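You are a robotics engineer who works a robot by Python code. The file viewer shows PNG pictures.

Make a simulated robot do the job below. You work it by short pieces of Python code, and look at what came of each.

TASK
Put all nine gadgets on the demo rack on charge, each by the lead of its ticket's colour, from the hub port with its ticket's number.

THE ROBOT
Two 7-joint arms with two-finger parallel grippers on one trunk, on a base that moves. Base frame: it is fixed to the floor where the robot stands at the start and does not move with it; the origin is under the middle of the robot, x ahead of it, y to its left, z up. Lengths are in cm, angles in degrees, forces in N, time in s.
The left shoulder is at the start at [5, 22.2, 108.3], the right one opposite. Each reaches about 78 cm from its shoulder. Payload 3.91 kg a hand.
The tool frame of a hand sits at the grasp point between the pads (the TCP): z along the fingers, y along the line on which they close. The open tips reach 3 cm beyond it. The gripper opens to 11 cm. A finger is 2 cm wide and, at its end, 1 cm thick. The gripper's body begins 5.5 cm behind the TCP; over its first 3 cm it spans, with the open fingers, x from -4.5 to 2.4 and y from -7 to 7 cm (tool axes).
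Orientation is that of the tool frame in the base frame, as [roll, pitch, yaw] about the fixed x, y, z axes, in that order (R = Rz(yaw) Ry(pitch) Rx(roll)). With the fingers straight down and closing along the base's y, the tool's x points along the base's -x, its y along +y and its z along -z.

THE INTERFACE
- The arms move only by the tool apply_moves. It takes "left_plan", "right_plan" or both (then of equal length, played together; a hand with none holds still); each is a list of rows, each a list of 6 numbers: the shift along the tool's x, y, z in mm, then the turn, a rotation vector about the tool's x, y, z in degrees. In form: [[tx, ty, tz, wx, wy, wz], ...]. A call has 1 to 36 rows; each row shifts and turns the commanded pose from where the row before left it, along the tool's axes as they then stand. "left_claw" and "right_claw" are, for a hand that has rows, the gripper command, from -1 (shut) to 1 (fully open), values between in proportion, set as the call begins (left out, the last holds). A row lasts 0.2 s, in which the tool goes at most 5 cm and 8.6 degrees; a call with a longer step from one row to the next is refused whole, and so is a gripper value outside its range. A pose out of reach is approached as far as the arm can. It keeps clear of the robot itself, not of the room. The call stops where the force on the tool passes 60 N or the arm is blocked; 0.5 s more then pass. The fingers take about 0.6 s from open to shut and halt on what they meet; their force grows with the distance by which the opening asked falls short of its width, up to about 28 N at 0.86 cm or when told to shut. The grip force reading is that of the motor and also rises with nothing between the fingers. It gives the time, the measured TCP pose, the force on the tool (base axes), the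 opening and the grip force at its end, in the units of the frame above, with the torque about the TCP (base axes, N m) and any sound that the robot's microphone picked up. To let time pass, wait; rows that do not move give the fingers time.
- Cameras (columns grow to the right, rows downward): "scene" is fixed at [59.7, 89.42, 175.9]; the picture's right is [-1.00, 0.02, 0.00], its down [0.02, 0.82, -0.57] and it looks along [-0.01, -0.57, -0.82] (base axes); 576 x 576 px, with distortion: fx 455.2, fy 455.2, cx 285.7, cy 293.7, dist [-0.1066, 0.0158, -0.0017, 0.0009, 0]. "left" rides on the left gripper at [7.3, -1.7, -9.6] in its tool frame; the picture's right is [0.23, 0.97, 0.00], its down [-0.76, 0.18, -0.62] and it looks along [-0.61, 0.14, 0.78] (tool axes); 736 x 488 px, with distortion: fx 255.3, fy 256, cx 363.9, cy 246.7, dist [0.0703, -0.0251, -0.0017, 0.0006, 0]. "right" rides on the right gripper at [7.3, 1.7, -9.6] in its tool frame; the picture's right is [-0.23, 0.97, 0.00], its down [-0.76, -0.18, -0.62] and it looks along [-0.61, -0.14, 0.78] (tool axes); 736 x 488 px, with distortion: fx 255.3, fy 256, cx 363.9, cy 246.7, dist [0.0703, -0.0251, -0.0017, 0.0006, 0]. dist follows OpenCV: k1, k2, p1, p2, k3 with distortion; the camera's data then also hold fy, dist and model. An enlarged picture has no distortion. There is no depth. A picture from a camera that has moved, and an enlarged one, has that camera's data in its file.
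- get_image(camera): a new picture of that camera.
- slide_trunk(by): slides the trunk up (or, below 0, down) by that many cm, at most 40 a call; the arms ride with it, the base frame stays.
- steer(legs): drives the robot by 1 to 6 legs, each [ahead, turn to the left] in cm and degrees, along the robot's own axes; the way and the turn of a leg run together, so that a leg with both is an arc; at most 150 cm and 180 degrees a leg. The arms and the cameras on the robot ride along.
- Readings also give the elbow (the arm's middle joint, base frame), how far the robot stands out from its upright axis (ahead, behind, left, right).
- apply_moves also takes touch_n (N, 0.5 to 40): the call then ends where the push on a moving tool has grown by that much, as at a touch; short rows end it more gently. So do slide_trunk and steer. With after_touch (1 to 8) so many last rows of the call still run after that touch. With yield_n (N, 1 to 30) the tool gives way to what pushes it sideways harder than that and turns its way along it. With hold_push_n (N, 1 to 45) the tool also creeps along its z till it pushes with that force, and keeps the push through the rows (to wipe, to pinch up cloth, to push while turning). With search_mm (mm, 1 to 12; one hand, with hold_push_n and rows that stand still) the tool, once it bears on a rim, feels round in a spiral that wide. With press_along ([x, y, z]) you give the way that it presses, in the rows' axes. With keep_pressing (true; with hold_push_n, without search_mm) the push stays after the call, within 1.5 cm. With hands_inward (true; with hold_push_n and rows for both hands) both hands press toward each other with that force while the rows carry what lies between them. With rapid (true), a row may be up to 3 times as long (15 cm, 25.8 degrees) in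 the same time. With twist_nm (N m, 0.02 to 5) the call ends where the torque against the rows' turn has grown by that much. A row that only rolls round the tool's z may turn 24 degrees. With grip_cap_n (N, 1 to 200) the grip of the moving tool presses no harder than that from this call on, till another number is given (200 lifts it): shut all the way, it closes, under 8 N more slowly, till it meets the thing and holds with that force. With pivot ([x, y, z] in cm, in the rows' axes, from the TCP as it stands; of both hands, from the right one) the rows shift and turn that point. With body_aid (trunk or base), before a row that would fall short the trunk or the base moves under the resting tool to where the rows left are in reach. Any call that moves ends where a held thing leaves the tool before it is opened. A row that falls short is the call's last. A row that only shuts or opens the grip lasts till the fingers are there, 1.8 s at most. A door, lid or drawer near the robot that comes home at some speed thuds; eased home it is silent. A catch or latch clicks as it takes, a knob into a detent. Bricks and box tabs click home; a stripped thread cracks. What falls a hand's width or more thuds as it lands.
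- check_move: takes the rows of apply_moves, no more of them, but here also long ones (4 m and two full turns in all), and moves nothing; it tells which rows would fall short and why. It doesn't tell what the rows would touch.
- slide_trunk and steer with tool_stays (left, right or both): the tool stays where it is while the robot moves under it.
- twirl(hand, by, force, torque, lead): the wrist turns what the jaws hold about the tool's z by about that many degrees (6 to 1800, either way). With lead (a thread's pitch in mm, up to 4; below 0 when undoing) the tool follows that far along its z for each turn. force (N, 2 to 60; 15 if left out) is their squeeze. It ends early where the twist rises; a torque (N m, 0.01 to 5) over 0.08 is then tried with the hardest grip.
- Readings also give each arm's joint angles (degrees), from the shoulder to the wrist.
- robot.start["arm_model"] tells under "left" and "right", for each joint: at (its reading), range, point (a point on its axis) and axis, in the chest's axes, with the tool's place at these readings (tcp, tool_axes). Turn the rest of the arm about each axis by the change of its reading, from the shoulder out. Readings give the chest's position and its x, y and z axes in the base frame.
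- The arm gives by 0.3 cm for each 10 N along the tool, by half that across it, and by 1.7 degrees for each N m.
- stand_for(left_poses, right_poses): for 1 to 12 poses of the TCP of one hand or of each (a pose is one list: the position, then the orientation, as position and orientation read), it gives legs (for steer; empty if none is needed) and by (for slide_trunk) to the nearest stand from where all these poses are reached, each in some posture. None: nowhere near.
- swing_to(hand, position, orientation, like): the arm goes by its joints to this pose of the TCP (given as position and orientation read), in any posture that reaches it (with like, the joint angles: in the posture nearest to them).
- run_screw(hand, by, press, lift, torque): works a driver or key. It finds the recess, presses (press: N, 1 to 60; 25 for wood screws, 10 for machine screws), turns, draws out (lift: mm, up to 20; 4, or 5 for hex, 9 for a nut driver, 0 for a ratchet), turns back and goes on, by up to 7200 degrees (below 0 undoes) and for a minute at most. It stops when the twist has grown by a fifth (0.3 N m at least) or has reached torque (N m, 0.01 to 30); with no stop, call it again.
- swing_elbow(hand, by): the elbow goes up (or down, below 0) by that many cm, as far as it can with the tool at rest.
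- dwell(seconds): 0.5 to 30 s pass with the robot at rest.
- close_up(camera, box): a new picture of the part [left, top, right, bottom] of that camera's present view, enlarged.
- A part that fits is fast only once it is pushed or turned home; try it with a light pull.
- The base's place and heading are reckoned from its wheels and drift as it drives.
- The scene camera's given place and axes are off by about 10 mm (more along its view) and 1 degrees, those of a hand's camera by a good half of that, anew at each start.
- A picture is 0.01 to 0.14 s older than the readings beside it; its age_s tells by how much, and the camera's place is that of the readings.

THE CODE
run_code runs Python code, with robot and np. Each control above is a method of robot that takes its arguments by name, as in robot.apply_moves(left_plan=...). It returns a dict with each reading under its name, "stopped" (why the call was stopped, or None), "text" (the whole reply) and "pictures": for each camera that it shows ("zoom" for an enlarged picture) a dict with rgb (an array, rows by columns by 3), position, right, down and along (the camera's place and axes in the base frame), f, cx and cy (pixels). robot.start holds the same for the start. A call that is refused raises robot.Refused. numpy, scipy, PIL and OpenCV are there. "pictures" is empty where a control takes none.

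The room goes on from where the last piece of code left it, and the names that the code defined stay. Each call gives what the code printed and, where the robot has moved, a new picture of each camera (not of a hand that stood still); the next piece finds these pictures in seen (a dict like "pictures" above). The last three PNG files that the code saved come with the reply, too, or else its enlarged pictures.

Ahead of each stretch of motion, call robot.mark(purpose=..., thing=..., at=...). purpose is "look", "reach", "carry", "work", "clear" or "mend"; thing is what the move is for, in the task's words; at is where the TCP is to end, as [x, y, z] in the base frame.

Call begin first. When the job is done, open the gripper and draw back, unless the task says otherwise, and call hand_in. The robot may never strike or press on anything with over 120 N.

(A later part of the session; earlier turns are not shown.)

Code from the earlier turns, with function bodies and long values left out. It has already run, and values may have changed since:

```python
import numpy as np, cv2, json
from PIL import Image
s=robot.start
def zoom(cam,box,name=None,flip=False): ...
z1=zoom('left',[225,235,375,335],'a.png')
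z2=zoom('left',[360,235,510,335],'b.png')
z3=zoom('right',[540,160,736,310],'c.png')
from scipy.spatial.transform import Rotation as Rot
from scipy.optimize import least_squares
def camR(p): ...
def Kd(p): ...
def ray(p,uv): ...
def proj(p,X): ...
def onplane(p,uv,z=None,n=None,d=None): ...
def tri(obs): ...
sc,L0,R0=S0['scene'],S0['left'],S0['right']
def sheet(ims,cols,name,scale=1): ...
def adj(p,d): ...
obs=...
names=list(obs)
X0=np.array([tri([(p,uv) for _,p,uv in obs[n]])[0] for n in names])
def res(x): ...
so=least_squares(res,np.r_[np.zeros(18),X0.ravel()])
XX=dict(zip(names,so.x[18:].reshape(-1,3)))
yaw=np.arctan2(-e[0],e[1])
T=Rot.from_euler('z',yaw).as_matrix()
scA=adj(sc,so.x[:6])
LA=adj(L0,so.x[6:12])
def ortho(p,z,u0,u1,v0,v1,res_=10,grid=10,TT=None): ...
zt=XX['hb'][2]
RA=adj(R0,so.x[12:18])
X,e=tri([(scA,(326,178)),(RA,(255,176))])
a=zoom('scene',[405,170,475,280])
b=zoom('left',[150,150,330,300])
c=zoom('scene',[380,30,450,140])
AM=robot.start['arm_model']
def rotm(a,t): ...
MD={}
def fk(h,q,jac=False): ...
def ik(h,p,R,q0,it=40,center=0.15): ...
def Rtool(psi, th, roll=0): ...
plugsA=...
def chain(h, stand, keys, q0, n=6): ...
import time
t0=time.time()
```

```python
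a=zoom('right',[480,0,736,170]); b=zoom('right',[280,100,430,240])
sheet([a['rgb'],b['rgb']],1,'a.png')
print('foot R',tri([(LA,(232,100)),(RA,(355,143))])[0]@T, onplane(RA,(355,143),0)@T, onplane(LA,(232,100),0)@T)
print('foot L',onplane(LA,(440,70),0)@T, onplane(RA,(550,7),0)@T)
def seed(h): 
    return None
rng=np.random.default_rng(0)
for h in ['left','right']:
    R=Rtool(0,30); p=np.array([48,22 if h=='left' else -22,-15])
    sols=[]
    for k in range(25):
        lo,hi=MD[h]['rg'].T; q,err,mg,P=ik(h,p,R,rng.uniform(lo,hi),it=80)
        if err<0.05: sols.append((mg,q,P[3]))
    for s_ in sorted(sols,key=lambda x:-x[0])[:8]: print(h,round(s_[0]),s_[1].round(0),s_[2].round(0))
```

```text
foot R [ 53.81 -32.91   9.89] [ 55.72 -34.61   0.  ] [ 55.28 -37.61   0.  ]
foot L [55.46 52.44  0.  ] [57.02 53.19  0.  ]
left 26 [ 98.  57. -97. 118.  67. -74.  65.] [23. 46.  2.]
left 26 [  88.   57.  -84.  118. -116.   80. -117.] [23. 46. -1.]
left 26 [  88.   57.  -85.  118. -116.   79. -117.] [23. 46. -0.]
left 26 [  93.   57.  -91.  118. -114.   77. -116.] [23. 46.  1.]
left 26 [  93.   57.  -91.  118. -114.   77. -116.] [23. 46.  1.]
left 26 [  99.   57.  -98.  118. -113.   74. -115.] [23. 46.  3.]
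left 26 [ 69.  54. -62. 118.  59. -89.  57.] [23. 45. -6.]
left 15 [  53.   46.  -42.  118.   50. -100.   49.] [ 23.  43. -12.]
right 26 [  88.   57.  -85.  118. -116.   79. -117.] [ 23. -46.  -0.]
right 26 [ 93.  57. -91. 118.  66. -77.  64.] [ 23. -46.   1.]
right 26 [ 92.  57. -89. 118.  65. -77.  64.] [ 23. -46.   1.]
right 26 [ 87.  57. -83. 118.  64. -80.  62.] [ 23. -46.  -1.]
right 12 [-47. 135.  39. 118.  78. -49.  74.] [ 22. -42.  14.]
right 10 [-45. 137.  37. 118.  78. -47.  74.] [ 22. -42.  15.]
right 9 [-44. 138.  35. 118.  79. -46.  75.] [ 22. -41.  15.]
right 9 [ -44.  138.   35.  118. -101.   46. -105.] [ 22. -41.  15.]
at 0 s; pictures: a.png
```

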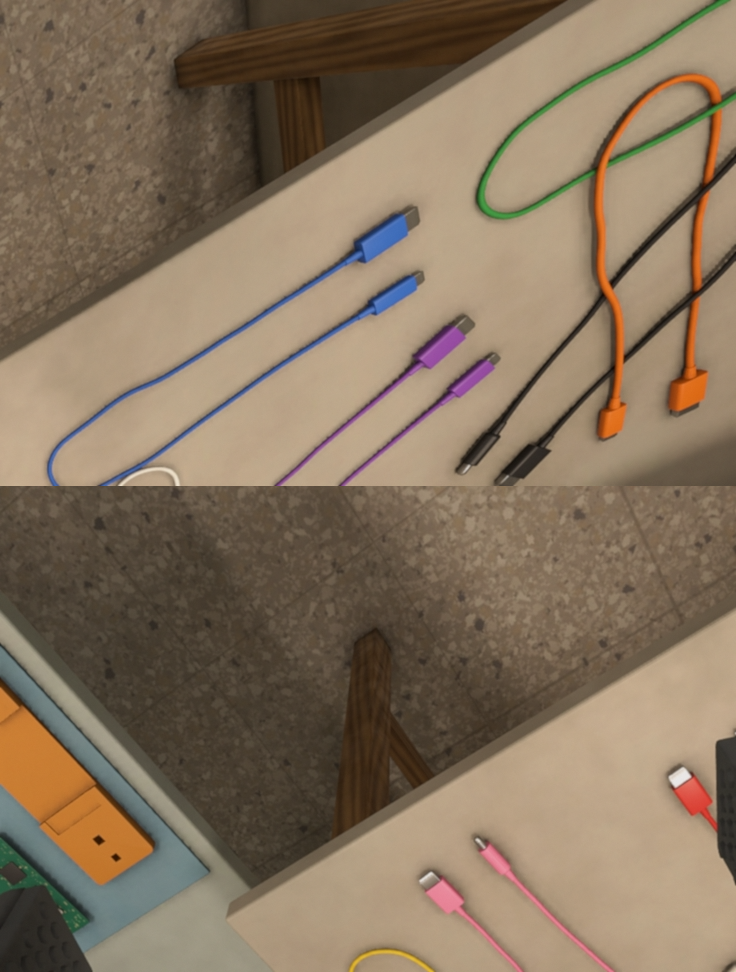

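```python
for stand in [(26,8,108.3),(22,8,108.3),(26,8,114),(29,8,108.3)]:
    print(stand)
    for h in ['left','right']:
      for seedq in ([[70,40,-70,100,60,-80,57]]):
        v0=stand[1]+(22 if h=='left' else -22)
        R=Rtool(0,30); q0,err,mg,P=ik(h,np.array([68,v0,95])-2.6*R[:,2]-stand,R,seedq,60)
        line=h+': '
        for nm,(u,v,ps) in plugsA.items():
            best=None
            for p_ in ([ps,ps-360] if abs(ps)>150 else [ps]):
                w,m,o=chain(h,stand,[(68,v0,95,0,30),(u,v,80.4,p_,30)],q0,8)
                if best is None or (w-m*0.01)<(best[0]-best[1]*0.01): best=(w,m,p_)
            line+='%s%d %.1f/%d  '%(nm,best[2],best[0],best[1])
        for v,z in [(30,84.7),(25,84.7),(20,84.7),(4,84.7),(-1,84.7),(-6,84.7),(-11,84.7),(49,94),(-31,94)]:
            w,m,o=chain(h,stand,[(68,v0,95,0,30),(82,v,z,0,30)],q0,8); line+='v%d %.1f/%d '%(v,w,m)
        print(line)
```

```text
(26, 8, 108.3)
left: orange0 0.0/12  black-42 0.0/12  purple118 5.1/0  blue97 8.7/0  green90 0.4/0  white-68 0.0/12  red-175 0.0/6  pink-175 30.0/0  yellow3 43.2/0  v30 0.0/13 v25 0.0/13 v20 0.0/13 v4 0.0/14 v-1 0.0/14 v-6 0.0/6 v-11 7.9/0 v49 0.0/14 v-31 46.2/0 
right: orange0 43.4/0  black-42 38.9/0  purple118 0.0/9  blue97 0.0/5  green90 31.5/0  white-68 0.0/12  red185 0.0/9  pink185 0.0/9  yellow3 0.0/12  v30 20.2/0 v25 1.5/0 v20 0.0/11 v4 0.0/13 v-1 0.0/13 v-6 0.0/13 v-11 0.0/13 v49 48.3/0 v-31 0.0/14 
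(22, 8, 108.3)
left: orange0 0.0/21  black-42 0.0/21  purple118 2.7/0  blue97 5.9/0  green90 0.0/7  white-68 0.0/14  red-175 0.0/2  pink-175 32.6/0  yellow3 44.5/0  v30 0.0/22 v25 0.0/22 v20 0.0/22 v4 0.0/23 v-1 0.0/13 v-6 0.3/0 v-11 22.2/0 v49 0.0/23 v-31 37.7/0 
right: orange0 44.7/0  black-42 37.9/0  purple118 0.0/10  blue97 0.0/13  green90 32.5/0  white-68 0.0/18  red185 0.0/15  pink185 0.0/10  yellow3 0.0/21  v30 26.4/0 v25 13.6/0 v20 0.0/6 v4 0.0/22 v-1 0.0/22 v-6 0.0/22 v-11 0.0/22 v49 40.4/0 v-31 0.0/23 
(26, 8, 114)
left: orange0 0.0/12  black-42 0.0/12  purple118 4.0/0  blue97 6.7/0  green90 0.0/1  white-68 0.0/12  red-175 0.0/5  pink-175 35.1/0  yellow3 45.5/0  v30 0.0/13 v25 0.0/13 v20 0.0/13 v4 0.0/13 v-1 0.0/13 v-6 0.0/5 v-11 10.4/0 v49 0.0/13 v-31 47.6/0 
right: orange0 45.7/0  black-42 30.4/0  purple118 0.0/9  blue97 0.0/5  green90 32.9/0  white-68 0.0/12  red185 0.0/8  pink185 0.0/8  yellow3 0.0/12  v30 22.9/0 v25 3.8/0 v20 0.0/10 v4 0.0/13 v-1 0.0/13 v-6 0.0/13 v-11 0.0/13 v49 49.8/0 v-31 0.0/13 
(29, 8, 108.3)
left: orange0 0.0/6  black-42 0.0/6  purple118 6.8/0  blue97 11.0/0  green90 4.3/0  white-68 0.0/6  red-175 0.0/2  pink-175 27.8/0  yellow3 30.9/0  v30 0.0/7 v25 0.0/7 v20 0.0/7 v4 0.0/7 v-1 0.0/7 v-6 0.0/8 v-11 3.2/0 v49 0.0/7 v-31 46.6/0 
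right: orange0 31.4/0  black-42 33.5/0  purple118 0.0/3  blue97 0.6/0  green90 31.3/0  white-68 0.0/5  red185 0.0/2  pink185 0.0/2  yellow3 0.0/6  v30 11.6/0 v25 0.0/2 v20 0.0/8 v4 0.0/7 v-1 0.0/7 v-6 0.0/7 v-11 0.0/7 v49 47.0/0 v-31 0.0/7
at 0 s; pictures: none, as the robot has not moved
```

```python
def arcs(legs):
    x=np.array([-0.1,0.04]);h=0
    for d,a in legs:
        a=np.radians(a); c=d*np.sinc(a/2/np.pi); x=x+c*np.array([np.cos(h+a/2),np.sin(h+a/2)]); h+=a
    return x,np.degrees(h)
yw=20.4; T=Rot.from_euler('z',yw,degrees=True).as_matrix()
goal=(T@[26,9,0])[:2]
f=lambda z: arcs([[9,z[0]],[z[1],yw-z[0]]])[0]-goal
z=least_squares(f,[60,20]).x; legs=[[9,round(z[0],1)],[round(z[1],1),round(yw-z[0],1)]]
print(legs,arcs(legs),goal)
print('wood',onplane(scA,(458,225),0)@T)
endL=np.r_[goal,0]+T@np.array(s['left_position'])
robot.mark(purpose='reach',thing='leads on the table',at=endL.round(1).tolist())
r=robot.steer(legs=legs); print(r['text'])
```

```text
[[9, np.float64(64.5)], [np.float64(19.6), np.float64(-44.1)]] (array([21.22, 17.5 ]), np.float64(20.39999999999999)) [21.23 17.5 ]
wood [-56.65 -61.47  -0.  ]
t: 5.5
left_position: [43.7, 65.32, 121.52]
left_orientation: [179.9, 0.0, -160.1]
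left_ft_force: [0.3, 0.4, -0.2]
left_torque: [0.0, 0.02, -0.02]
left_finger_gap: 10.99
left_finger_force: 0.0
left_joint angles: [-11.3, 136.3, 31.3, 78.2, 134.0, -109.0, 13.9]
left_elbow: [17.36, 60.79, 129.6]
right_position: [53.98, 27.45, 123.81]
right_orientation: [179.9, -0.1, -160.2]
right_ft_force: [0.8, 0.1, 0.3]
right_torque: [0.02, 0.01, 0.01]
right_finger_gap: 11.02
right_finger_force: 0.0
right_joint angles: [135.0, 11.4, -82.3, 72.9, 131.0, -115.3, 74.2]
right_elbow: [54.26, 1.92, 129.63]
trunk travel left (down, up): [-32.5, 15.7]
robot x, y, heading: [21.32, 17.58, 19.9]
stands out: [41.9, 29.3, 49.1, 32.7]
chest position: [21.23, 17.75, 108.35]
chest axes: [[0.9405, 0.3399, -0.0001], [-0.3399, 0.9405, 0.0001], [0.0002, 0.0, 1.0]]
at 6 s; pictures: scene, right, left
```

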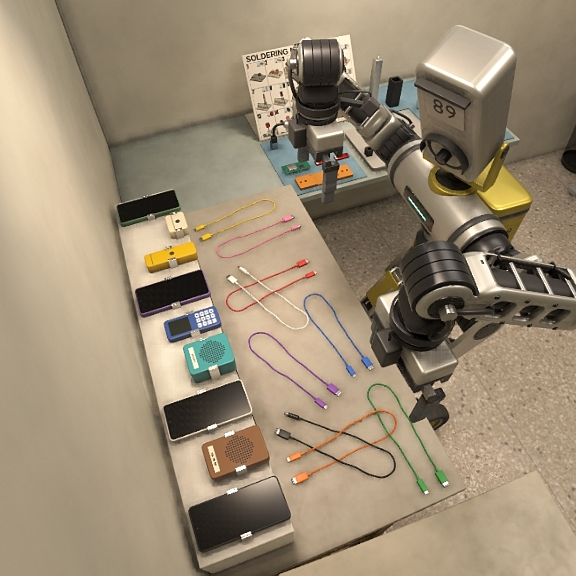

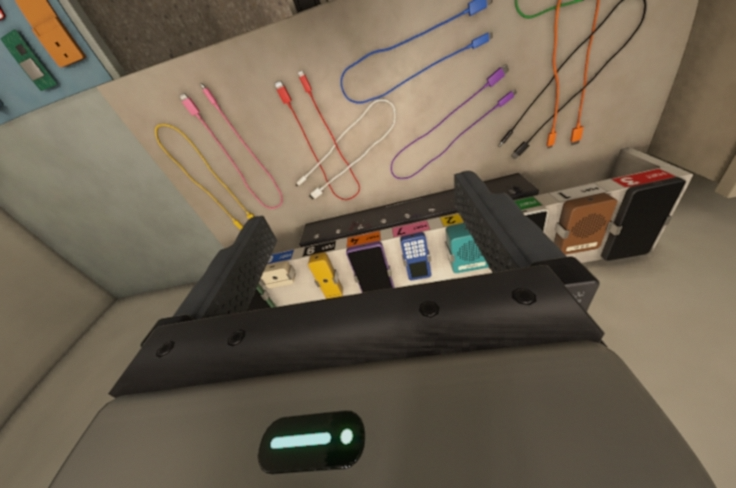

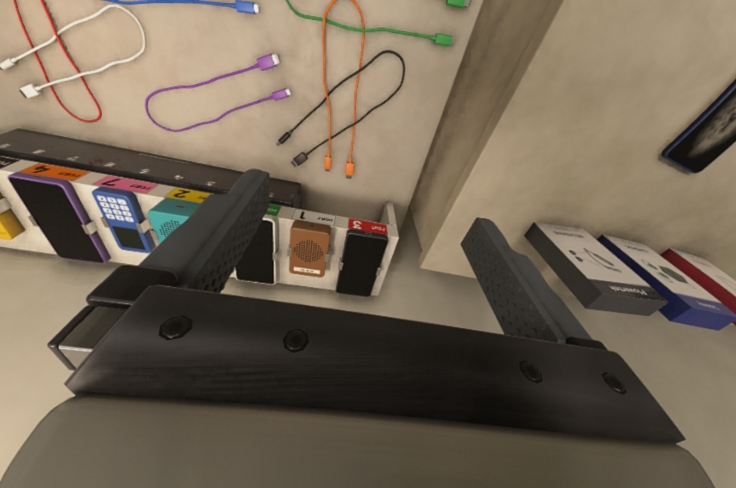

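```python
S1={k:v for k,v in seen.items()}; st1=r
y1=zoom('right',[250,205,375,290],'a.png',True)
y2=zoom('right',[490,140,700,270],'b.png',True)
y3=zoom('left',[270,185,400,275],'c.png',True)
```

```text
at 6 s; pictures: a.png, b.png, c.png
```

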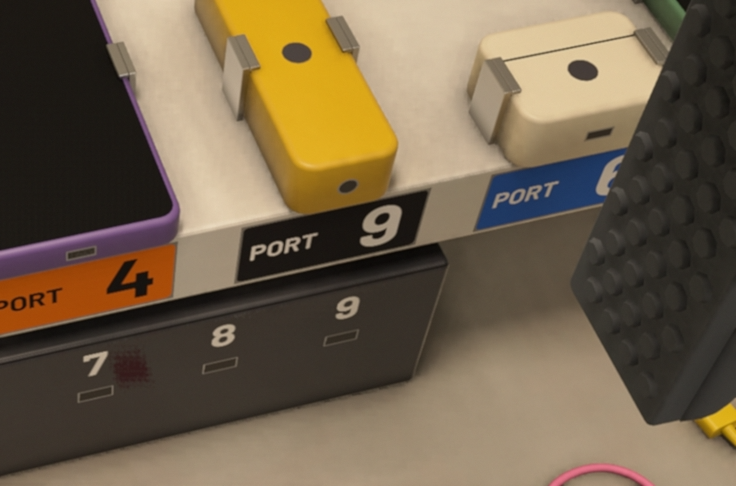

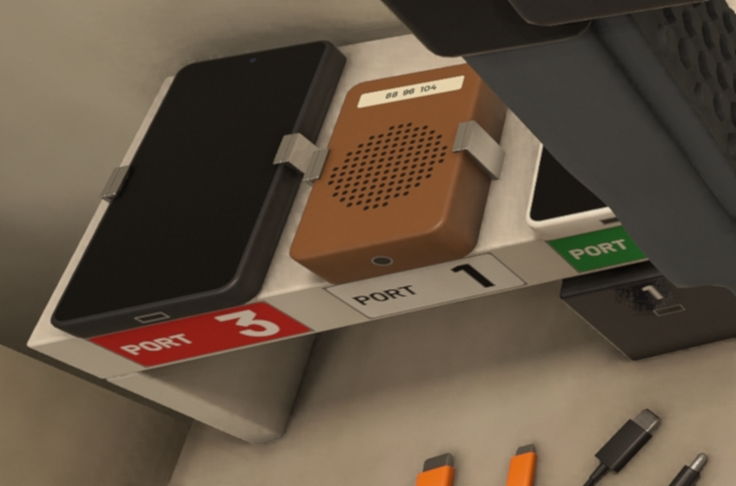

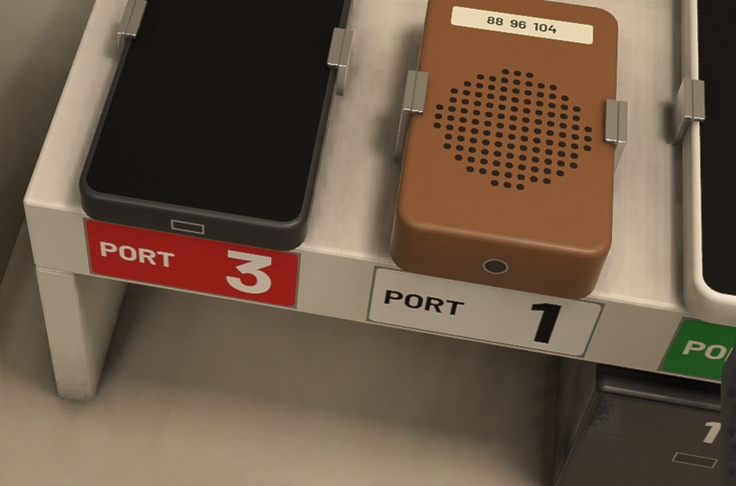

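```python
Dl=so.x[6:12].copy(); Dr=so.x[12:18].copy(); Ds=so.x[:6].copy()
L1=adj(S1['left'],Dl); R1=adj(S1['right'],Dr)
for nm,a,b,c in [('pA',(268,62),(497,76),(334,389)),('oC',(327,163),(552,140),(295,457)),('oA',(350,169),(577,134),(301,476)),('wA',(30,91),(317,193),(233,279))]:
    X,e=tri([(L1,a),(R1,b)]); print(nm,X@T,e,onplane(scA,c,80.4)@T)
chest=np.array(st1['chest position']); CR=np.array(st1['chest axes']).T
def toChest(p,R): return CR.T@(T@p-chest), CR.T@T@R
def fromChest(p): return (p@CR.T+chest)@T
qL=np.array(st1['left_joint angles'])
for tgt,ps in [((66,10,104),-40),((62,22,108),-30),((72,-2,98),-68)]:
  for sd in ([70,40,-70,100,60,-80,57],[50,20,-40,90,50,-90,50],[100,30,-100,90,80,-70,70]):
    p,R=toChest(np.array(tgt,float),Rtool(ps,30)); q,err,mg,P=ik('left',p,R,sd,40,center=0.03)
    path=np.array([fromChest(fk('left',qL+(q-qL)*t)[0]) for t in np.linspace(0,1,9)])
    el=np.array([fromChest(fk('left',qL+(q-qL)*t)[2][3]) for t in np.linspace(0,1,5)])
    print(tgt,q.round(0),round(err,2),round(mg)); print('   ',path.round(0).tolist()); print('   el',el.round(0).tolist())
```

```text
pA [63.16 30.13 79.76] [[-0.1, 1.1], [0.1, -1.0]] [63.89 28.41 80.4 ]
oC [76.75 41.18 80.07] [[-0.2, 0.9], [0.1, -0.9]] [77.66 39.37 80.4 ]
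oA [77.08 45.89 79.52] [[-0.1, 0.5], [0.1, -0.6]] [77.96 43.42 80.4 ]
wA [75.9  -7.69 80.32] [[-0.0, 1.0], [-0.1, -0.7]] [75.82 -9.57 80.4 ]
(66, 10, 104) [ 93.  27. -68. 118.  80. -90.  50.] 0.0 25
    [[64.0, 46.0, 122.0], [61.0, 54.0, 118.0], [60.0, 57.0, 111.0], [61.0, 56.0, 104.0], [65.0, 50.0, 100.0], [69.0, 41.0, 98.0], [71.0, 30.0, 100.0], [70.0, 19.0, 102.0], [66.0, 10.0, 104.0]]
   el [[38.0, 51.0, 130.0], [31.0, 59.0, 118.0], [36.0, 61.0, 106.0], [49.0, 55.0, 102.0], [59.0, 43.0, 111.0]]
(66, 10, 104) [  80.   21.  -54.  118.   72. -104.   46.] 0.0 11
    [[64.0, 46.0, 122.0], [61.0, 54.0, 117.0], [59.0, 57.0, 110.0], [61.0, 56.0, 103.0], [64.0, 51.0, 98.0], [68.0, 42.0, 96.0], [70.0, 31.0, 97.0], [70.0, 20.0, 100.0], [66.0, 10.0, 104.0]]
   el [[38.0, 51.0, 130.0], [32.0, 60.0, 118.0], [37.0, 60.0, 104.0], [49.0, 53.0, 99.0], [60.0, 40.0, 105.0]]
(66, 10, 104) [112.  31. -88. 118.  90. -73.  51.] 0.0 26
    [[64.0, 46.0, 122.0], [61.0, 54.0, 118.0], [60.0, 57.0, 112.0], [63.0, 55.0, 105.0], [67.0, 48.0, 102.0], [71.0, 38.0, 101.0], [72.0, 27.0, 103.0], [70.0, 17.0, 104.0], [66.0, 10.0, 104.0]]
   el [[38.0, 51.0, 130.0], [30.0, 59.0, 119.0], [36.0, 61.0, 107.0], [49.0, 55.0, 107.0], [56.0, 45.0, 118.0]]
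(62, 22, 108) [ 98.  50. -59. 131.  94. -96.  53.] 0.0 13
    [[64.0, 46.0, 122.0], [60.0, 52.0, 119.0], [58.0, 55.0, 115.0], [58.0, 54.0, 110.0], [60.0, 50.0, 106.0], [63.0, 44.0, 105.0], [64.0, 37.0, 105.0], [64.0, 29.0, 107.0], [62.0, 22.0, 108.0]]
   el [[38.0, 51.0, 130.0], [30.0, 58.0, 121.0], [32.0, 61.0, 110.0], [42.0, 59.0, 106.0], [52.0, 53.0, 112.0]]
(62, 22, 108) [  87.   44.  -47.  131.   90. -105.   53.] 0.0 10
    [[64.0, 46.0, 122.0], [60.0, 52.0, 119.0], [58.0, 55.0, 114.0], [58.0, 54.0, 109.0], [60.0, 51.0, 106.0], [62.0, 45.0, 104.0], [64.0, 37.0, 104.0], [64.0, 29.0, 106.0], [62.0, 22.0, 108.0]]
   el [[38.0, 51.0, 130.0], [31.0, 59.0, 121.0], [33.0, 61.0, 109.0], [43.0, 58.0, 104.0], [54.0, 51.0, 109.0]]
(62, 22, 108) [120.  54. -84. 131. 101. -81.  51.] 0.0 13
    [[64.0, 46.0, 122.0], [60.0, 53.0, 119.0], [58.0, 56.0, 115.0], [59.0, 55.0, 110.0], [61.0, 50.0, 107.0], [64.0, 43.0, 106.0], [65.0, 35.0, 107.0], [64.0, 27.0, 108.0], [62.0, 22.0, 108.0]]
   el [[38.0, 51.0, 130.0], [29.0, 58.0, 121.0], [31.0, 61.0, 111.0], [41.0, 60.0, 109.0], [48.0, 54.0, 118.0]]
(72, -2, 98) [ 85.   8. -72.  88.  79. -77.  10.] 0.0 31
    [[64.0, 46.0, 122.0], [62.0, 56.0, 117.0], [62.0, 60.0, 109.0], [65.0, 59.0, 100.0], [70.0, 51.0, 93.0], [75.0, 39.0, 91.0], [78.0, 25.0, 92.0], [77.0, 10.0, 95.0], [72.0, -2.0, 98.0]]
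   el [[38.0, 51.0, 130.0], [32.0, 60.0, 116.0], [39.0, 59.0, 102.0], [53.0, 49.0, 98.0], [61.0, 34.0, 106.0]]
(72, -2, 98) [ 74.   3. -59.  88.  67. -89.   7.] 0.0 26
    [[64.0, 46.0, 122.0], [62.0, 56.0, 117.0], [61.0, 61.0, 108.0], [64.0, 59.0, 99.0], [69.0, 52.0, 91.0], [74.0, 41.0, 88.0], [77.0, 26.0, 89.0], [77.0, 12.0, 93.0], [72.0, -2.0, 98.0]]
   el [[38.0, 51.0, 130.0], [32.0, 60.0, 116.0], [39.0, 59.0, 100.0], [52.0, 48.0, 95.0], [60.0, 31.0, 101.0]]
(72, -2, 98) [ 98.  10. -89.  88.  92. -64.  11.] 0.0 33
    [[64.0, 46.0, 122.0], [62.0, 56.0, 117.0], [62.0, 60.0, 109.0], [66.0, 58.0, 100.0], [72.0, 49.0, 95.0], [77.0, 36.0, 94.0], [79.0, 22.0, 95.0], [77.0, 8.0, 98.0], [72.0, -2.0, 98.0]]
   el [[38.0, 51.0, 130.0], [31.0, 60.0, 116.0], [39.0, 60.0, 103.0], [54.0, 50.0, 102.0], [61.0, 35.0, 113.0]]
at 6 s; pictures: none, as the robot has not moved
```

```python
from scipy.spatial.transform import Slerp, RotationSpline
from scipy.interpolate import PchipInterpolator, CubicSpline
STAND={0:np.array([0,0,20.33]),1:np.array([*(T@[-0.6,1.9,0])[:2],20.4])}; cur=1   # base = Rz(yaw) W + (x,y)
def Wm(k=None):
    a=STAND[cur if k is None else k]; return Rot.from_euler('z',a[2],degrees=True).as_matrix(),np.array([a[0],a[1],0])
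def W2B(p,R=None,k=None):
    M,o=Wm(k); q=np.asarray(p,float)@M.T+o; return q if R is None else (q,M@R)
def B2W(p,R=None,k=None):
    M,o=Wm(k); q=(np.asarray(p,float)-o)@M; return q if R is None else (q,M.T@R)
ST=dict(st1)
def upd(r):
    for k,v in r.items():
        if k!='pictures': ST[k]=v
    return r
def pose(h,r=None):
    r=ST if r is None else r
    return B2W(r[h+'_position'],Rot.from_euler('xyz',r[h+'_orientation'],degrees=True).as_matrix())
def ypr(R):
    # inverse of Rtool: yaw, lean, roll
    y=R[:,1]; psi=np.degrees(np.arctan2(-y[0],y[1])); roll=np.degrees(np.arcsin(y[2]))
    Q=Rtool(psi,0,roll).T@R; th=np.degrees(np.arctan2(-Q[0,2],Q[2,2]))
    return np.array([psi,th,roll])
def show(r=None,hs=('left','right')):
    r=ST if r is None else r
    print('t',r['t'],'stopped',r['stopped'])
    for h in hs:
        p,R=pose(h,r); F=np.array(r[h+'_ft_force'])@Wm()[0]
        print(' ',h,'W',p,'ypr',ypr(R),'F',F,'tq',r[h+'_torque'],'gap',r[h+'_finger_gap'],r[h+'_finger_force'],'q',r[h+'_joint angles'])
    ex=[l for l in r['text'].split('\n') if not l.startswith(('t:','left_','right_','trunk','robot x','stands','chest'))]
    if ex: print('  ',ex)
def path(h,wps,vmax=4.2,wmax=7.5,n=None,start=None,ease=2.0):
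    # wps: list of (p, (yaw,lean[,roll])) ; smooth path from the present pose
    p0,R0_=pose(h) if start is None else start
    a0=ypr(R0_); K=[np.r_[p0,a0]]
    for p,a in wps: K.append(np.r_[p,list(a)+[0]*(3-len(a))])
    K=np.array(K,float); K[0,3]+=360*np.round((YAW.get(h,K[0,3])-K[0,3])/360)
    d=np.maximum(np.linalg.norm(np.diff(K[:,:3],axis=0),axis=1)/vmax,np.linalg.norm(np.diff(K[:,3:],axis=0),axis=1)/wmax)+1e-4
    f=PchipInterpolator(np.r_[0,np.cumsum(d)],K); D=f(np.linspace(0,d.sum(),600))
    c=np.maximum(np.linalg.norm(np.diff(D[:,:3],axis=0),axis=1)/vmax,np.linalg.norm(np.diff(D[:,3:],axis=0),axis=1)/wmax)+1e-9
    c=np.r_[0,np.cumsum(c)]
    N=n or max(1,int(np.ceil(c[-1]+ease)))
    t=np.linspace(0,N,2001); e=min(ease,N/2); sp=np.clip(np.minimum(t,N-t)/max(e,1e-6),0,1); S=np.r_[0,np.cumsum((sp[1:]+sp[:-1])/2)]; S=S/S[-1]*c[-1]
    ss=np.interp(np.arange(1,N+1),t,S)
    return np.array([np.interp(ss,c,D[:,i]) for i in range(6)]).T
def rows_of(h,Kk,start=None):
    p,R=pose(h) if start is None else start; rows=[]
    for k in Kk:
        Rn=Rtool(*k[3:]); rows.append([float(x) for x in np.r_[R.T@(k[:3]-p)*10,np.degrees(Rot.from_matrix(R.T@Rn).as_rotvec())].round(3)]); p,R=k[:3],Rn
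    return rows
YAW={'left':0,'right':0}
def claw(g): return float(np.clip(g/5.5-1,-1,1))
def check(h,wps,**k):
    Kk=path(h,wps,**k); rw=rows_of(h,Kk[:: int(np.ceil(len(Kk)/35))].tolist() and np.r_[Kk[:-1][::int(np.ceil(len(Kk)/35))],Kk[-1:]])
    r=robot.check_move(**{h+'_plan':rw}); print(h,len(Kk),'rows:',r['text'][-600:])
def go(plans,gaps={},vmax=4.2,wmax=7.5,ease=2.0,quiet=False,**kw):
    Ks={h:path(h,w,vmax,wmax,ease=ease) for h,w in plans.items()}; N=max(len(k) for k in Ks.values())
    Ks={h:path(h,w,vmax,wmax,n=N,ease=ease) for h,w in plans.items()}
    RW={h:rows_of(h,Ks[h]) for h in Ks}
    for i in range(0,N,36):
        a={h+'_plan':RW[h][i:i+36] for h in RW}
        for h,g in gaps.items(): a[h+'_claw']=claw(g)
        r=upd(robot.apply_moves(**a,**kw))
        if r['stopped']: break
    for h in Ks: YAW[h]=Ks[h][-1,3]
    if not quiet: show(r,tuple(plans))
    return r
def mark(purpose,thing,p): robot.mark(purpose=purpose,thing=thing,at=[float(x) for x in W2B(p).round(1)])
show(st1)
w=[((64,-12,116),(0,12)),((68,-26,98),(0,30))]
check('right',w)
```

```text
t 5.5 stopped None
  left W [ 64.33  44.09 121.52] ypr [-0.5  0.   0.1] F [ 0.42  0.27 -0.2 ] tq [0.0, 0.02, -0.02] gap 10.99 0.0 q [-11.3, 136.3, 31.3, 78.2, 134.0, -109.0, 13.9]
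  right W [ 60.76   5.01 123.81] ypr [-0.6 -0.1  0.1] F [ 0.78 -0.19  0.3 ] tq [0.02, 0.01, 0.01] gap 11.02 0.0 q [135.0, 11.4, -82.3, 72.9, 131.0, -115.3, 74.2]
right 13 rows: every row is in reach
at 6 s; pictures: scene
```

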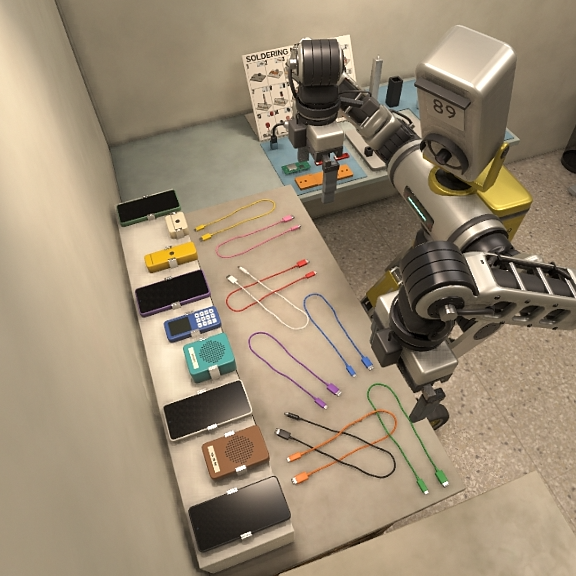

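```python
VIEWS={}
def mosaic(cam,box,k=3.0):
    # pinhole mosaic of the native box at k times
    W_,H_=(576,576) if cam=='scene' else (736,488)
    tw,th=W_/k,H_/k; x0,y0,x1,y1=box
    nx=max(1,int(np.ceil((x1-x0-tw)/(tw*0.88)))+1); ny=max(1,int(np.ceil((y1-y0-th)/(th*0.88)))+1)
    tiles=[]
    for y in (np.linspace(y0,y1-th,ny) if ny>1 else [(y0+y1-th)/2]):
        for x in (np.linspace(x0,x1-tw,nx) if nx>1 else [(x0+x1-tw)/2]):
            x=np.clip(x,0,W_-tw); y=np.clip(y,0,H_-th)
            tiles.append(zoom(cam,[x,y,min(x+tw+.5,W_),min(y+th+.5,H_)]))
    f=(455.2 if cam=='scene' else 255.3)*k
    lo=np.min([[-t['cx']/t['f'],-t['cy']/t['f']] for t in tiles],0); hi=np.max([[(t['rgb'].shape[1]-1-t['cx'])/t['f'],(t['rgb'].shape[0]-1-t['cy'])/t['f']] for t in tiles],0)
    cx,cy=-lo*f; w,h=((hi-lo)*f).astype(int)+1
    acc=np.zeros((h,w,3),np.float32); ws=np.zeros((h,w),np.float32)
    for t in tiles:
        s_=f/t['f']; A=np.array([[s_,0,cx-s_*t['cx']],[0,s_,cy-s_*t['cy']]]); hh,ww=t['rgb'].shape[:2]
        wt=np.outer(np.minimum(np.arange(hh),np.arange(hh)[::-1]).clip(0,30),np.minimum(np.arange(ww),np.arange(ww)[::-1]).clip(0,30)).astype(np.float32)
        wv=cv2.warpAffine(wt,A,(w,h)); acc+=cv2.warpAffine(t['rgb'].astype(np.float32),A,(w,h),flags=cv2.INTER_CUBIC,borderMode=cv2.BORDER_REPLICATE)*wv[...,None]; ws+=wv
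    p={a:tiles[0][a] for a in ('position','right','down','along')}
    p.update(f=f,cx=cx,cy=cy,rgb=(acc/np.maximum(ws,1e-6)[...,None]).clip(0,255).astype(np.uint8),cam=cam,stand=cur)
    if cam!='scene': p.update(tcp=np.array(ST[cam+'_position']),tR=Rot.from_euler('xyz',ST[cam+'_orientation'],degrees=True).as_matrix(),gap=ST[cam+'_finger_gap'])
    return p
t0=time.time()
VIEWS['r1']=mosaic('right',[0,0,736,340],3); print(time.time()-t0)
VIEWS['l1']=mosaic('left',[0,0,600,340],3); print(time.time()-t0)
VIEWS['s0']=mosaic('scene',[105,175,480,576],3); print(time.time()-t0)
for k,v in VIEWS.items(): print(k,v['rgb'].shape,v['position'],v['f'],v['cx'],v['cy'])
print(S1['right']['position'])
Image.fromarray(VIEWS['r1']['rgb'][::-1,::-1].copy()).save('a.png')
```

```text
20.11764097213745
33.5059540271759
46.89486050605774
r1 (1033, 2262, 3) [ 46.6   26.58 133.52] 765.9000000000001 1114.715327564895 756.909558412521
l1 (1026, 1806, 3) [ 37.42  61.21 130.96] 765.9000000000001 1114.715327564895 749.1745364647714
s0 (1271, 1220, 3) [ 59.69  89.41 175.9 ] 1365.6 588.6491185703936 364.83695358269483
[ 46.6   26.58 133.52]
at 6 s; pictures: none, as the robot has not moved
```

View /workdir/runs/start0/a.png

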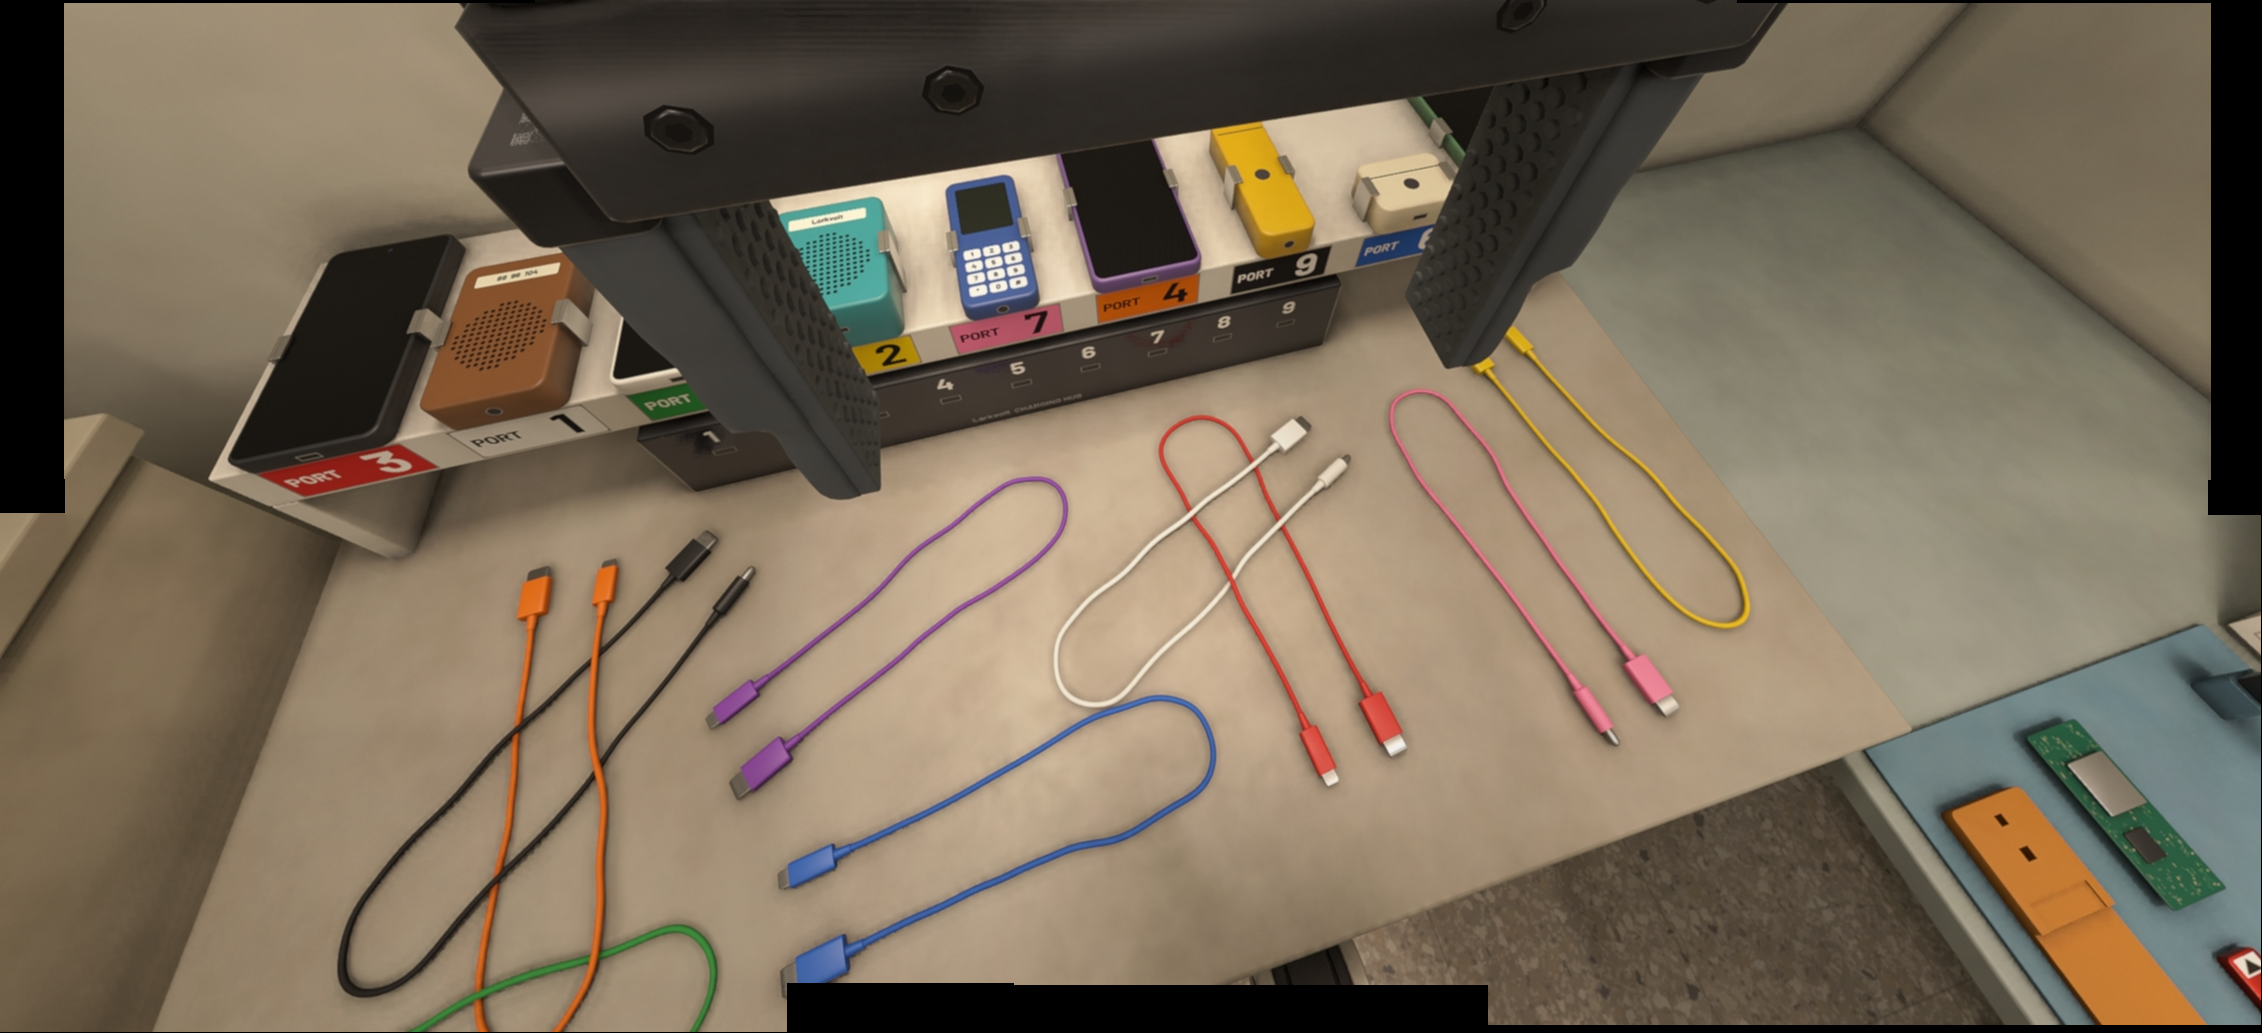

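```python
a=zoom('scene',[310,400,410,480]); b=zoom('scene',[232,268,292,318])
sheet([a['rgb'],b['rgb']],2,'a.png')
c=zoom('left',[290,0,410,135],'b.png',True)
```

```text
at 6 s; pictures: a.png, b.png
```

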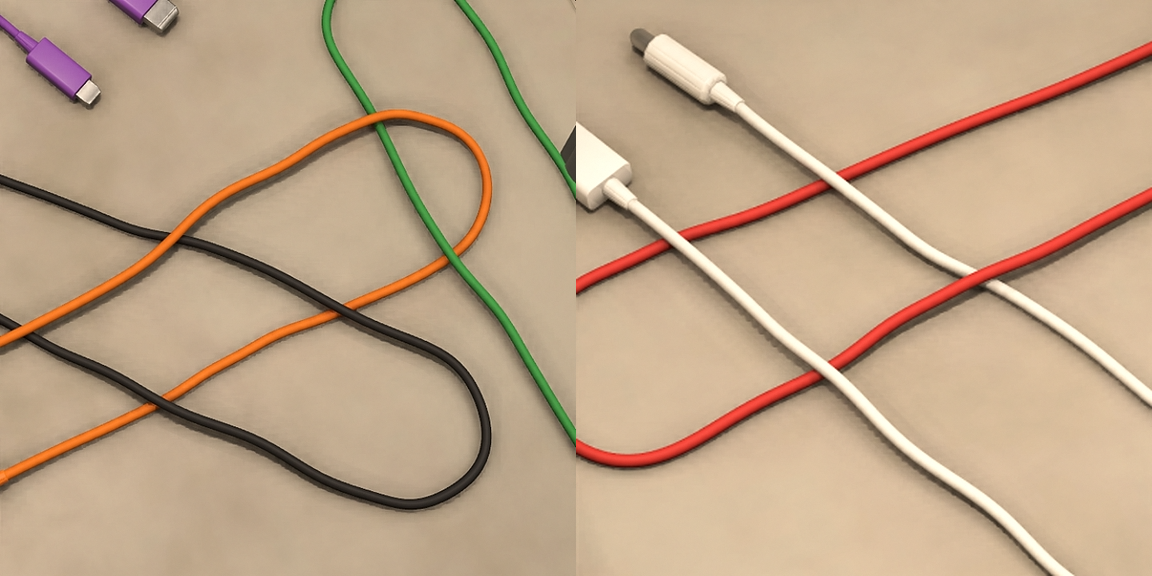

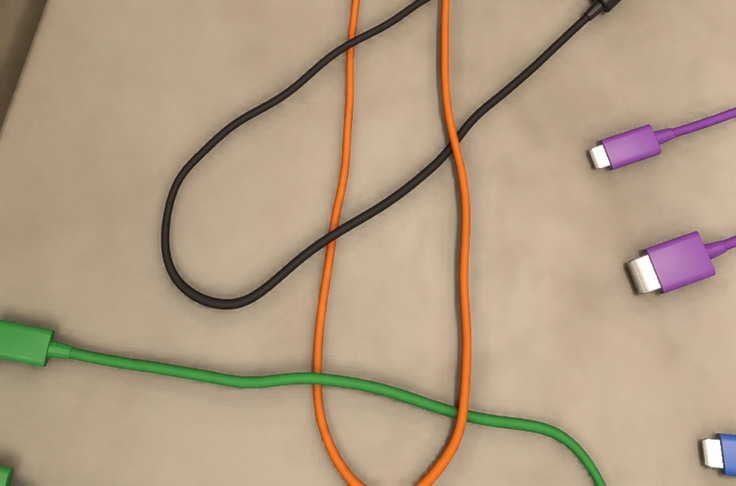

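```python
w=[((64,-12,116),(0,12)),((69,-26,97),(0,30))]
mark('reach','yellow lead',w[-1][0])
r=go({'right':w},{'right':3.0})
VIEWS['r2']=mosaic('right',[60,20,736,320],3)
def save(im,name,flip=False,scale=1):
    if flip: im=im[::-1,::-1]
    if scale!=1: im=cv2.resize(np.ascontiguousarray(im),None,fx=scale,fy=scale,interpolation=cv2.INTER_AREA if scale<1 else cv2.INTER_CUBIC)
    Image.fromarray(np.ascontiguousarray(im)).save(name)
save(VIEWS['r2']['rgb'],'a.png',True,0.7)
```

```text
t 8.6 stopped None
  right W [ 69.09 -26.16  97.05] ypr [ 0.25 29.9  -0.09] F [ 0.47 -0.17  0.2 ] tq [-0.03, 0.02, 0.02] gap 3.04 0.0 q [113.9, 81.4, -104.3, 124.5, 77.8, -73.8, 44.2]
   ["right joints allow a turn about the tool's z of: [120.0, -210.0]"]
at 9 s; pictures: scene, right, a.png
```

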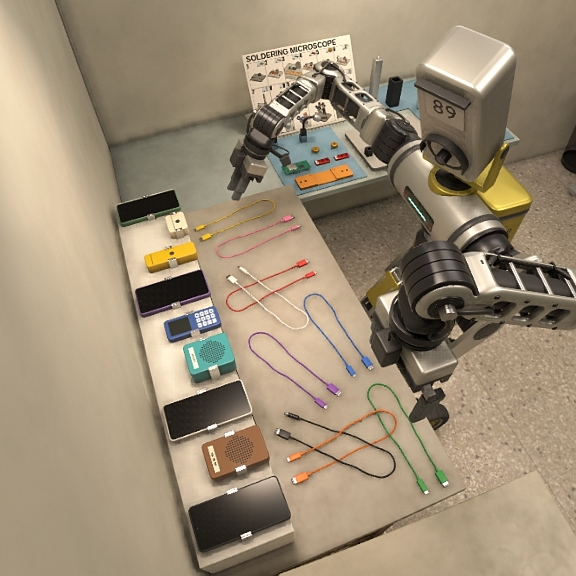

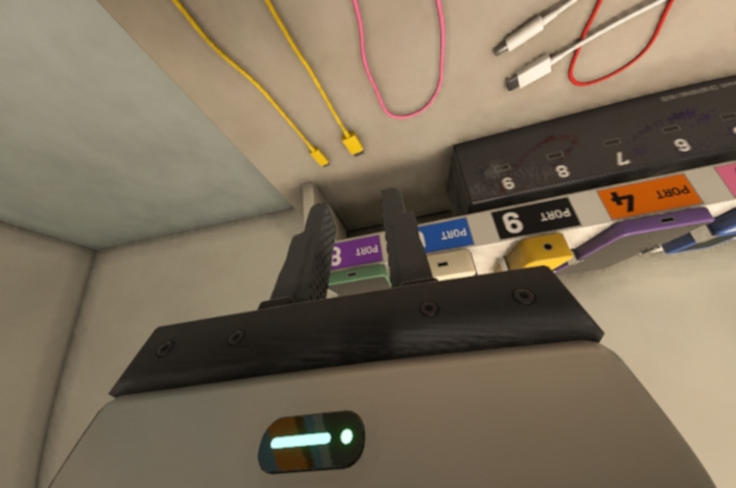

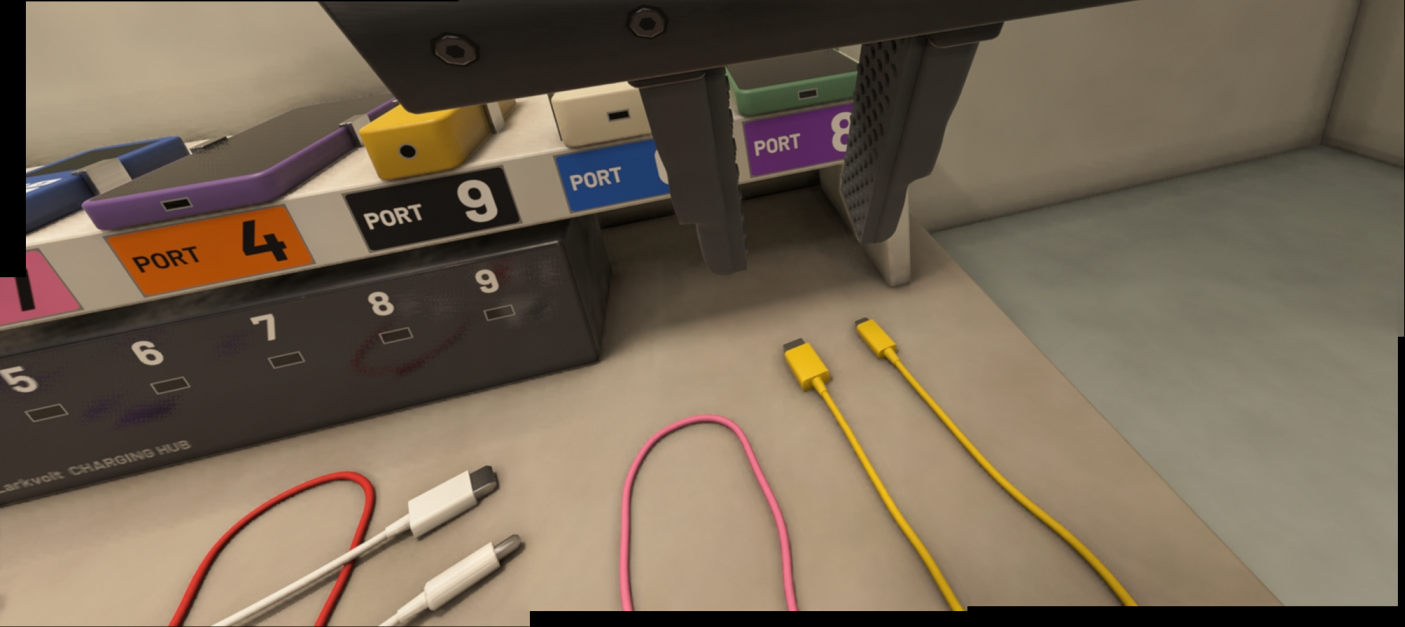

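```python
def chestf():
    return np.array(ST['chest position']),np.array(ST['chest axes']).T
def ikW(h,p,a,sd,center=0.03,it=40):
    c,CRr=chestf(); pb,Rb=W2B(p,Rtool(*a)); return ik(h,CRr.T@(pb-c),CRr.T@Rb,sd,it,center)
def fkW(h,q):
    c,CRr=chestf(); p,R,P=fk(h,q); return B2W(CRr@p+c,CRr@R)+(B2W(P@CRr.T+c),)
tgt=np.array([66,10,104.]); a=(-45,30)
q,err,mg,P=ikW('left',tgt,a,[105,30,-82,118,88,-78,48]); print(q,err,mg)
qL=np.array(ST['left_joint angles'])
for t in np.linspace(0,1,9):
    p,R,P=fkW('left',qL+(q-qL)*t); print(p.round(0),'wrist',P[5].round(0),'elb',P[3].round(0))
mark('reach','white lead',tgt)
pb,Rb=W2B(tgt,Rtool(*a))
try:
    r=upd(robot.swing_to(hand='left',position=pb.tolist(),orientation=Rot.from_matrix(Rb).as_euler('xyz',degrees=True).tolist(),like=q.tolist())); YAW['left']=-45; show(r)
except robot.Refused as e: print('refused',e)
```

```text
[105.32  35.39 -80.76 120.34  89.61 -76.93  43.88] 2.0855519138633356e-14 23.65556498918255
[ 64.  44. 122.] wrist [ 64.  44. 141.] elb [ 38.  49. 130.]
[ 61.  52. 118.] wrist [ 60.  53. 137.] elb [ 33.  54. 125.]
[ 61.  55. 112.] wrist [ 57.  59. 130.] elb [ 31.  57. 119.]
[ 62.  54. 106.] wrist [ 58.  60. 123.] elb [ 32.  59. 113.]
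[ 66.  48. 102.] wrist [ 62.  55. 119.] elb [ 36.  59. 108.]
[ 70.  38. 101.] wrist [ 66.  47. 117.] elb [ 42.  58. 105.]
[ 71.  28. 102.] wrist [ 67.  37. 118.] elb [ 48.  55. 106.]
[ 70.  18. 104.] wrist [ 64.  26. 120.] elb [ 53.  50. 109.]
[ 66.  10. 104.] wrist [ 59.  17. 120.] elb [ 56.  45. 115.]
t 12.9 stopped None
  left W [ 66.01   9.95 104.07] ypr [-45.2  30.1  -0. ] F [ 0.37 -0.14  0.  ] tq [0.04, -0.02, -0.03] gap 10.99 0.1 q [103.5, 35.0, -78.8, 120.1, 88.9, -78.4, 43.5]
  right W [ 69.08 -26.16  97.08] ypr [ 0.25 30.3  -0.09] F [ 0.5  -0.08 -0.4 ] tq [0.0, 0.0, -0.02] gap 3.04 0.1 q [111.9, 81.5, -102.1, 124.7, 77.2, -74.1, 44.4]
at 13 s; pictures: scene, left
```

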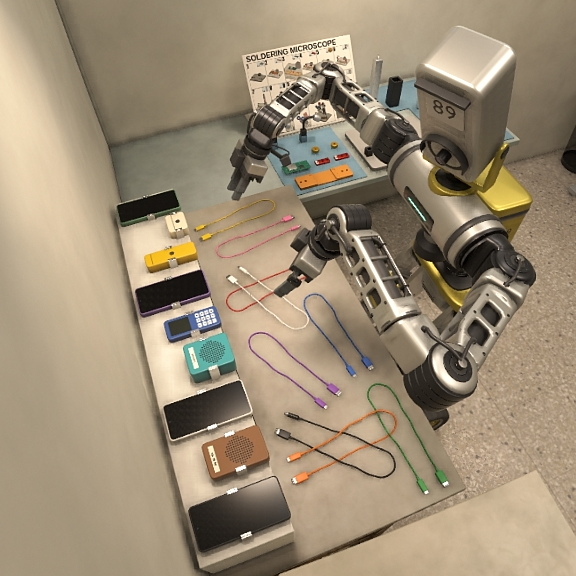

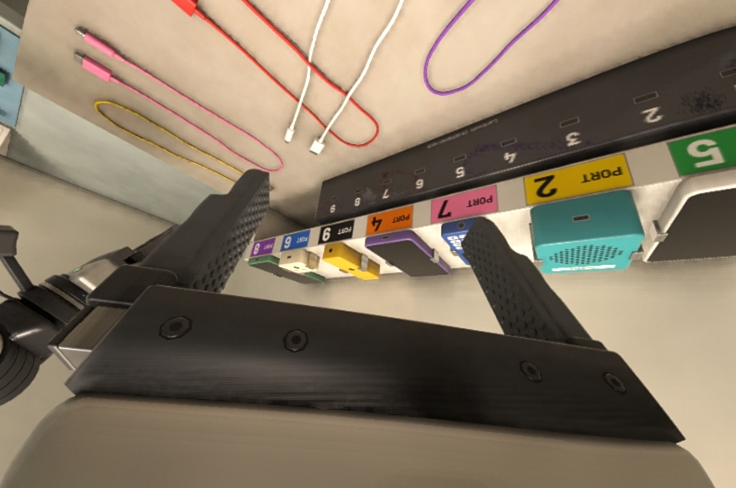

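```python
VIEWS['l2']=mosaic('left',[50,0,736,310],3)
DD={'left':Dl.copy(),'right':Dr.copy(),'scene':Ds.copy()}
def camW(v):
    # corrected camera in the rack frame
    q=adj(v,DD[v['cam']])
    if v['cam']=='scene': p,R=B2W(q['position'],camR(q),0)
    else: p,R=B2W(q['position'],camR(q),v['stand'])
    q['position']=p; q['right'],q['down'],q['along']=R.T
    return q
def patch(c,X,e1,e2,w,h,res_):
    a=(np.arange(int(w*res_))-(int(w*res_)-1)/2)/res_; b=(np.arange(int(h*res_))-(int(h*res_)-1)/2)/res_
    A,B=np.meshgrid(a,b); P=np.asarray(X)+A[...,None]*np.asarray(e1)+B[...,None]*np.asarray(e2)
    uv=proj(c,P.reshape(-1,3)).astype(np.float32)
    dep=((P.reshape(-1,3)-c['position'])@c['along']); uv[dep<=0]=-1
    return cv2.remap(c['rgb'],uv[:,0].reshape(A.shape),uv[:,1].reshape(A.shape),cv2.INTER_CUBIC)
def front(c,v,z,w,h,res_,u=83.25): return patch(c,[u,v,z],[0,-1,0],[0,0,-1],w,h,res_)
ims=[front(camW(VIEWS[k]),9.5,89,94,19,15) for k in ['r1','r2','l1','l2']]
sheet(ims,1,'a.png')
```

```text
at 13 s; pictures: a.png
```

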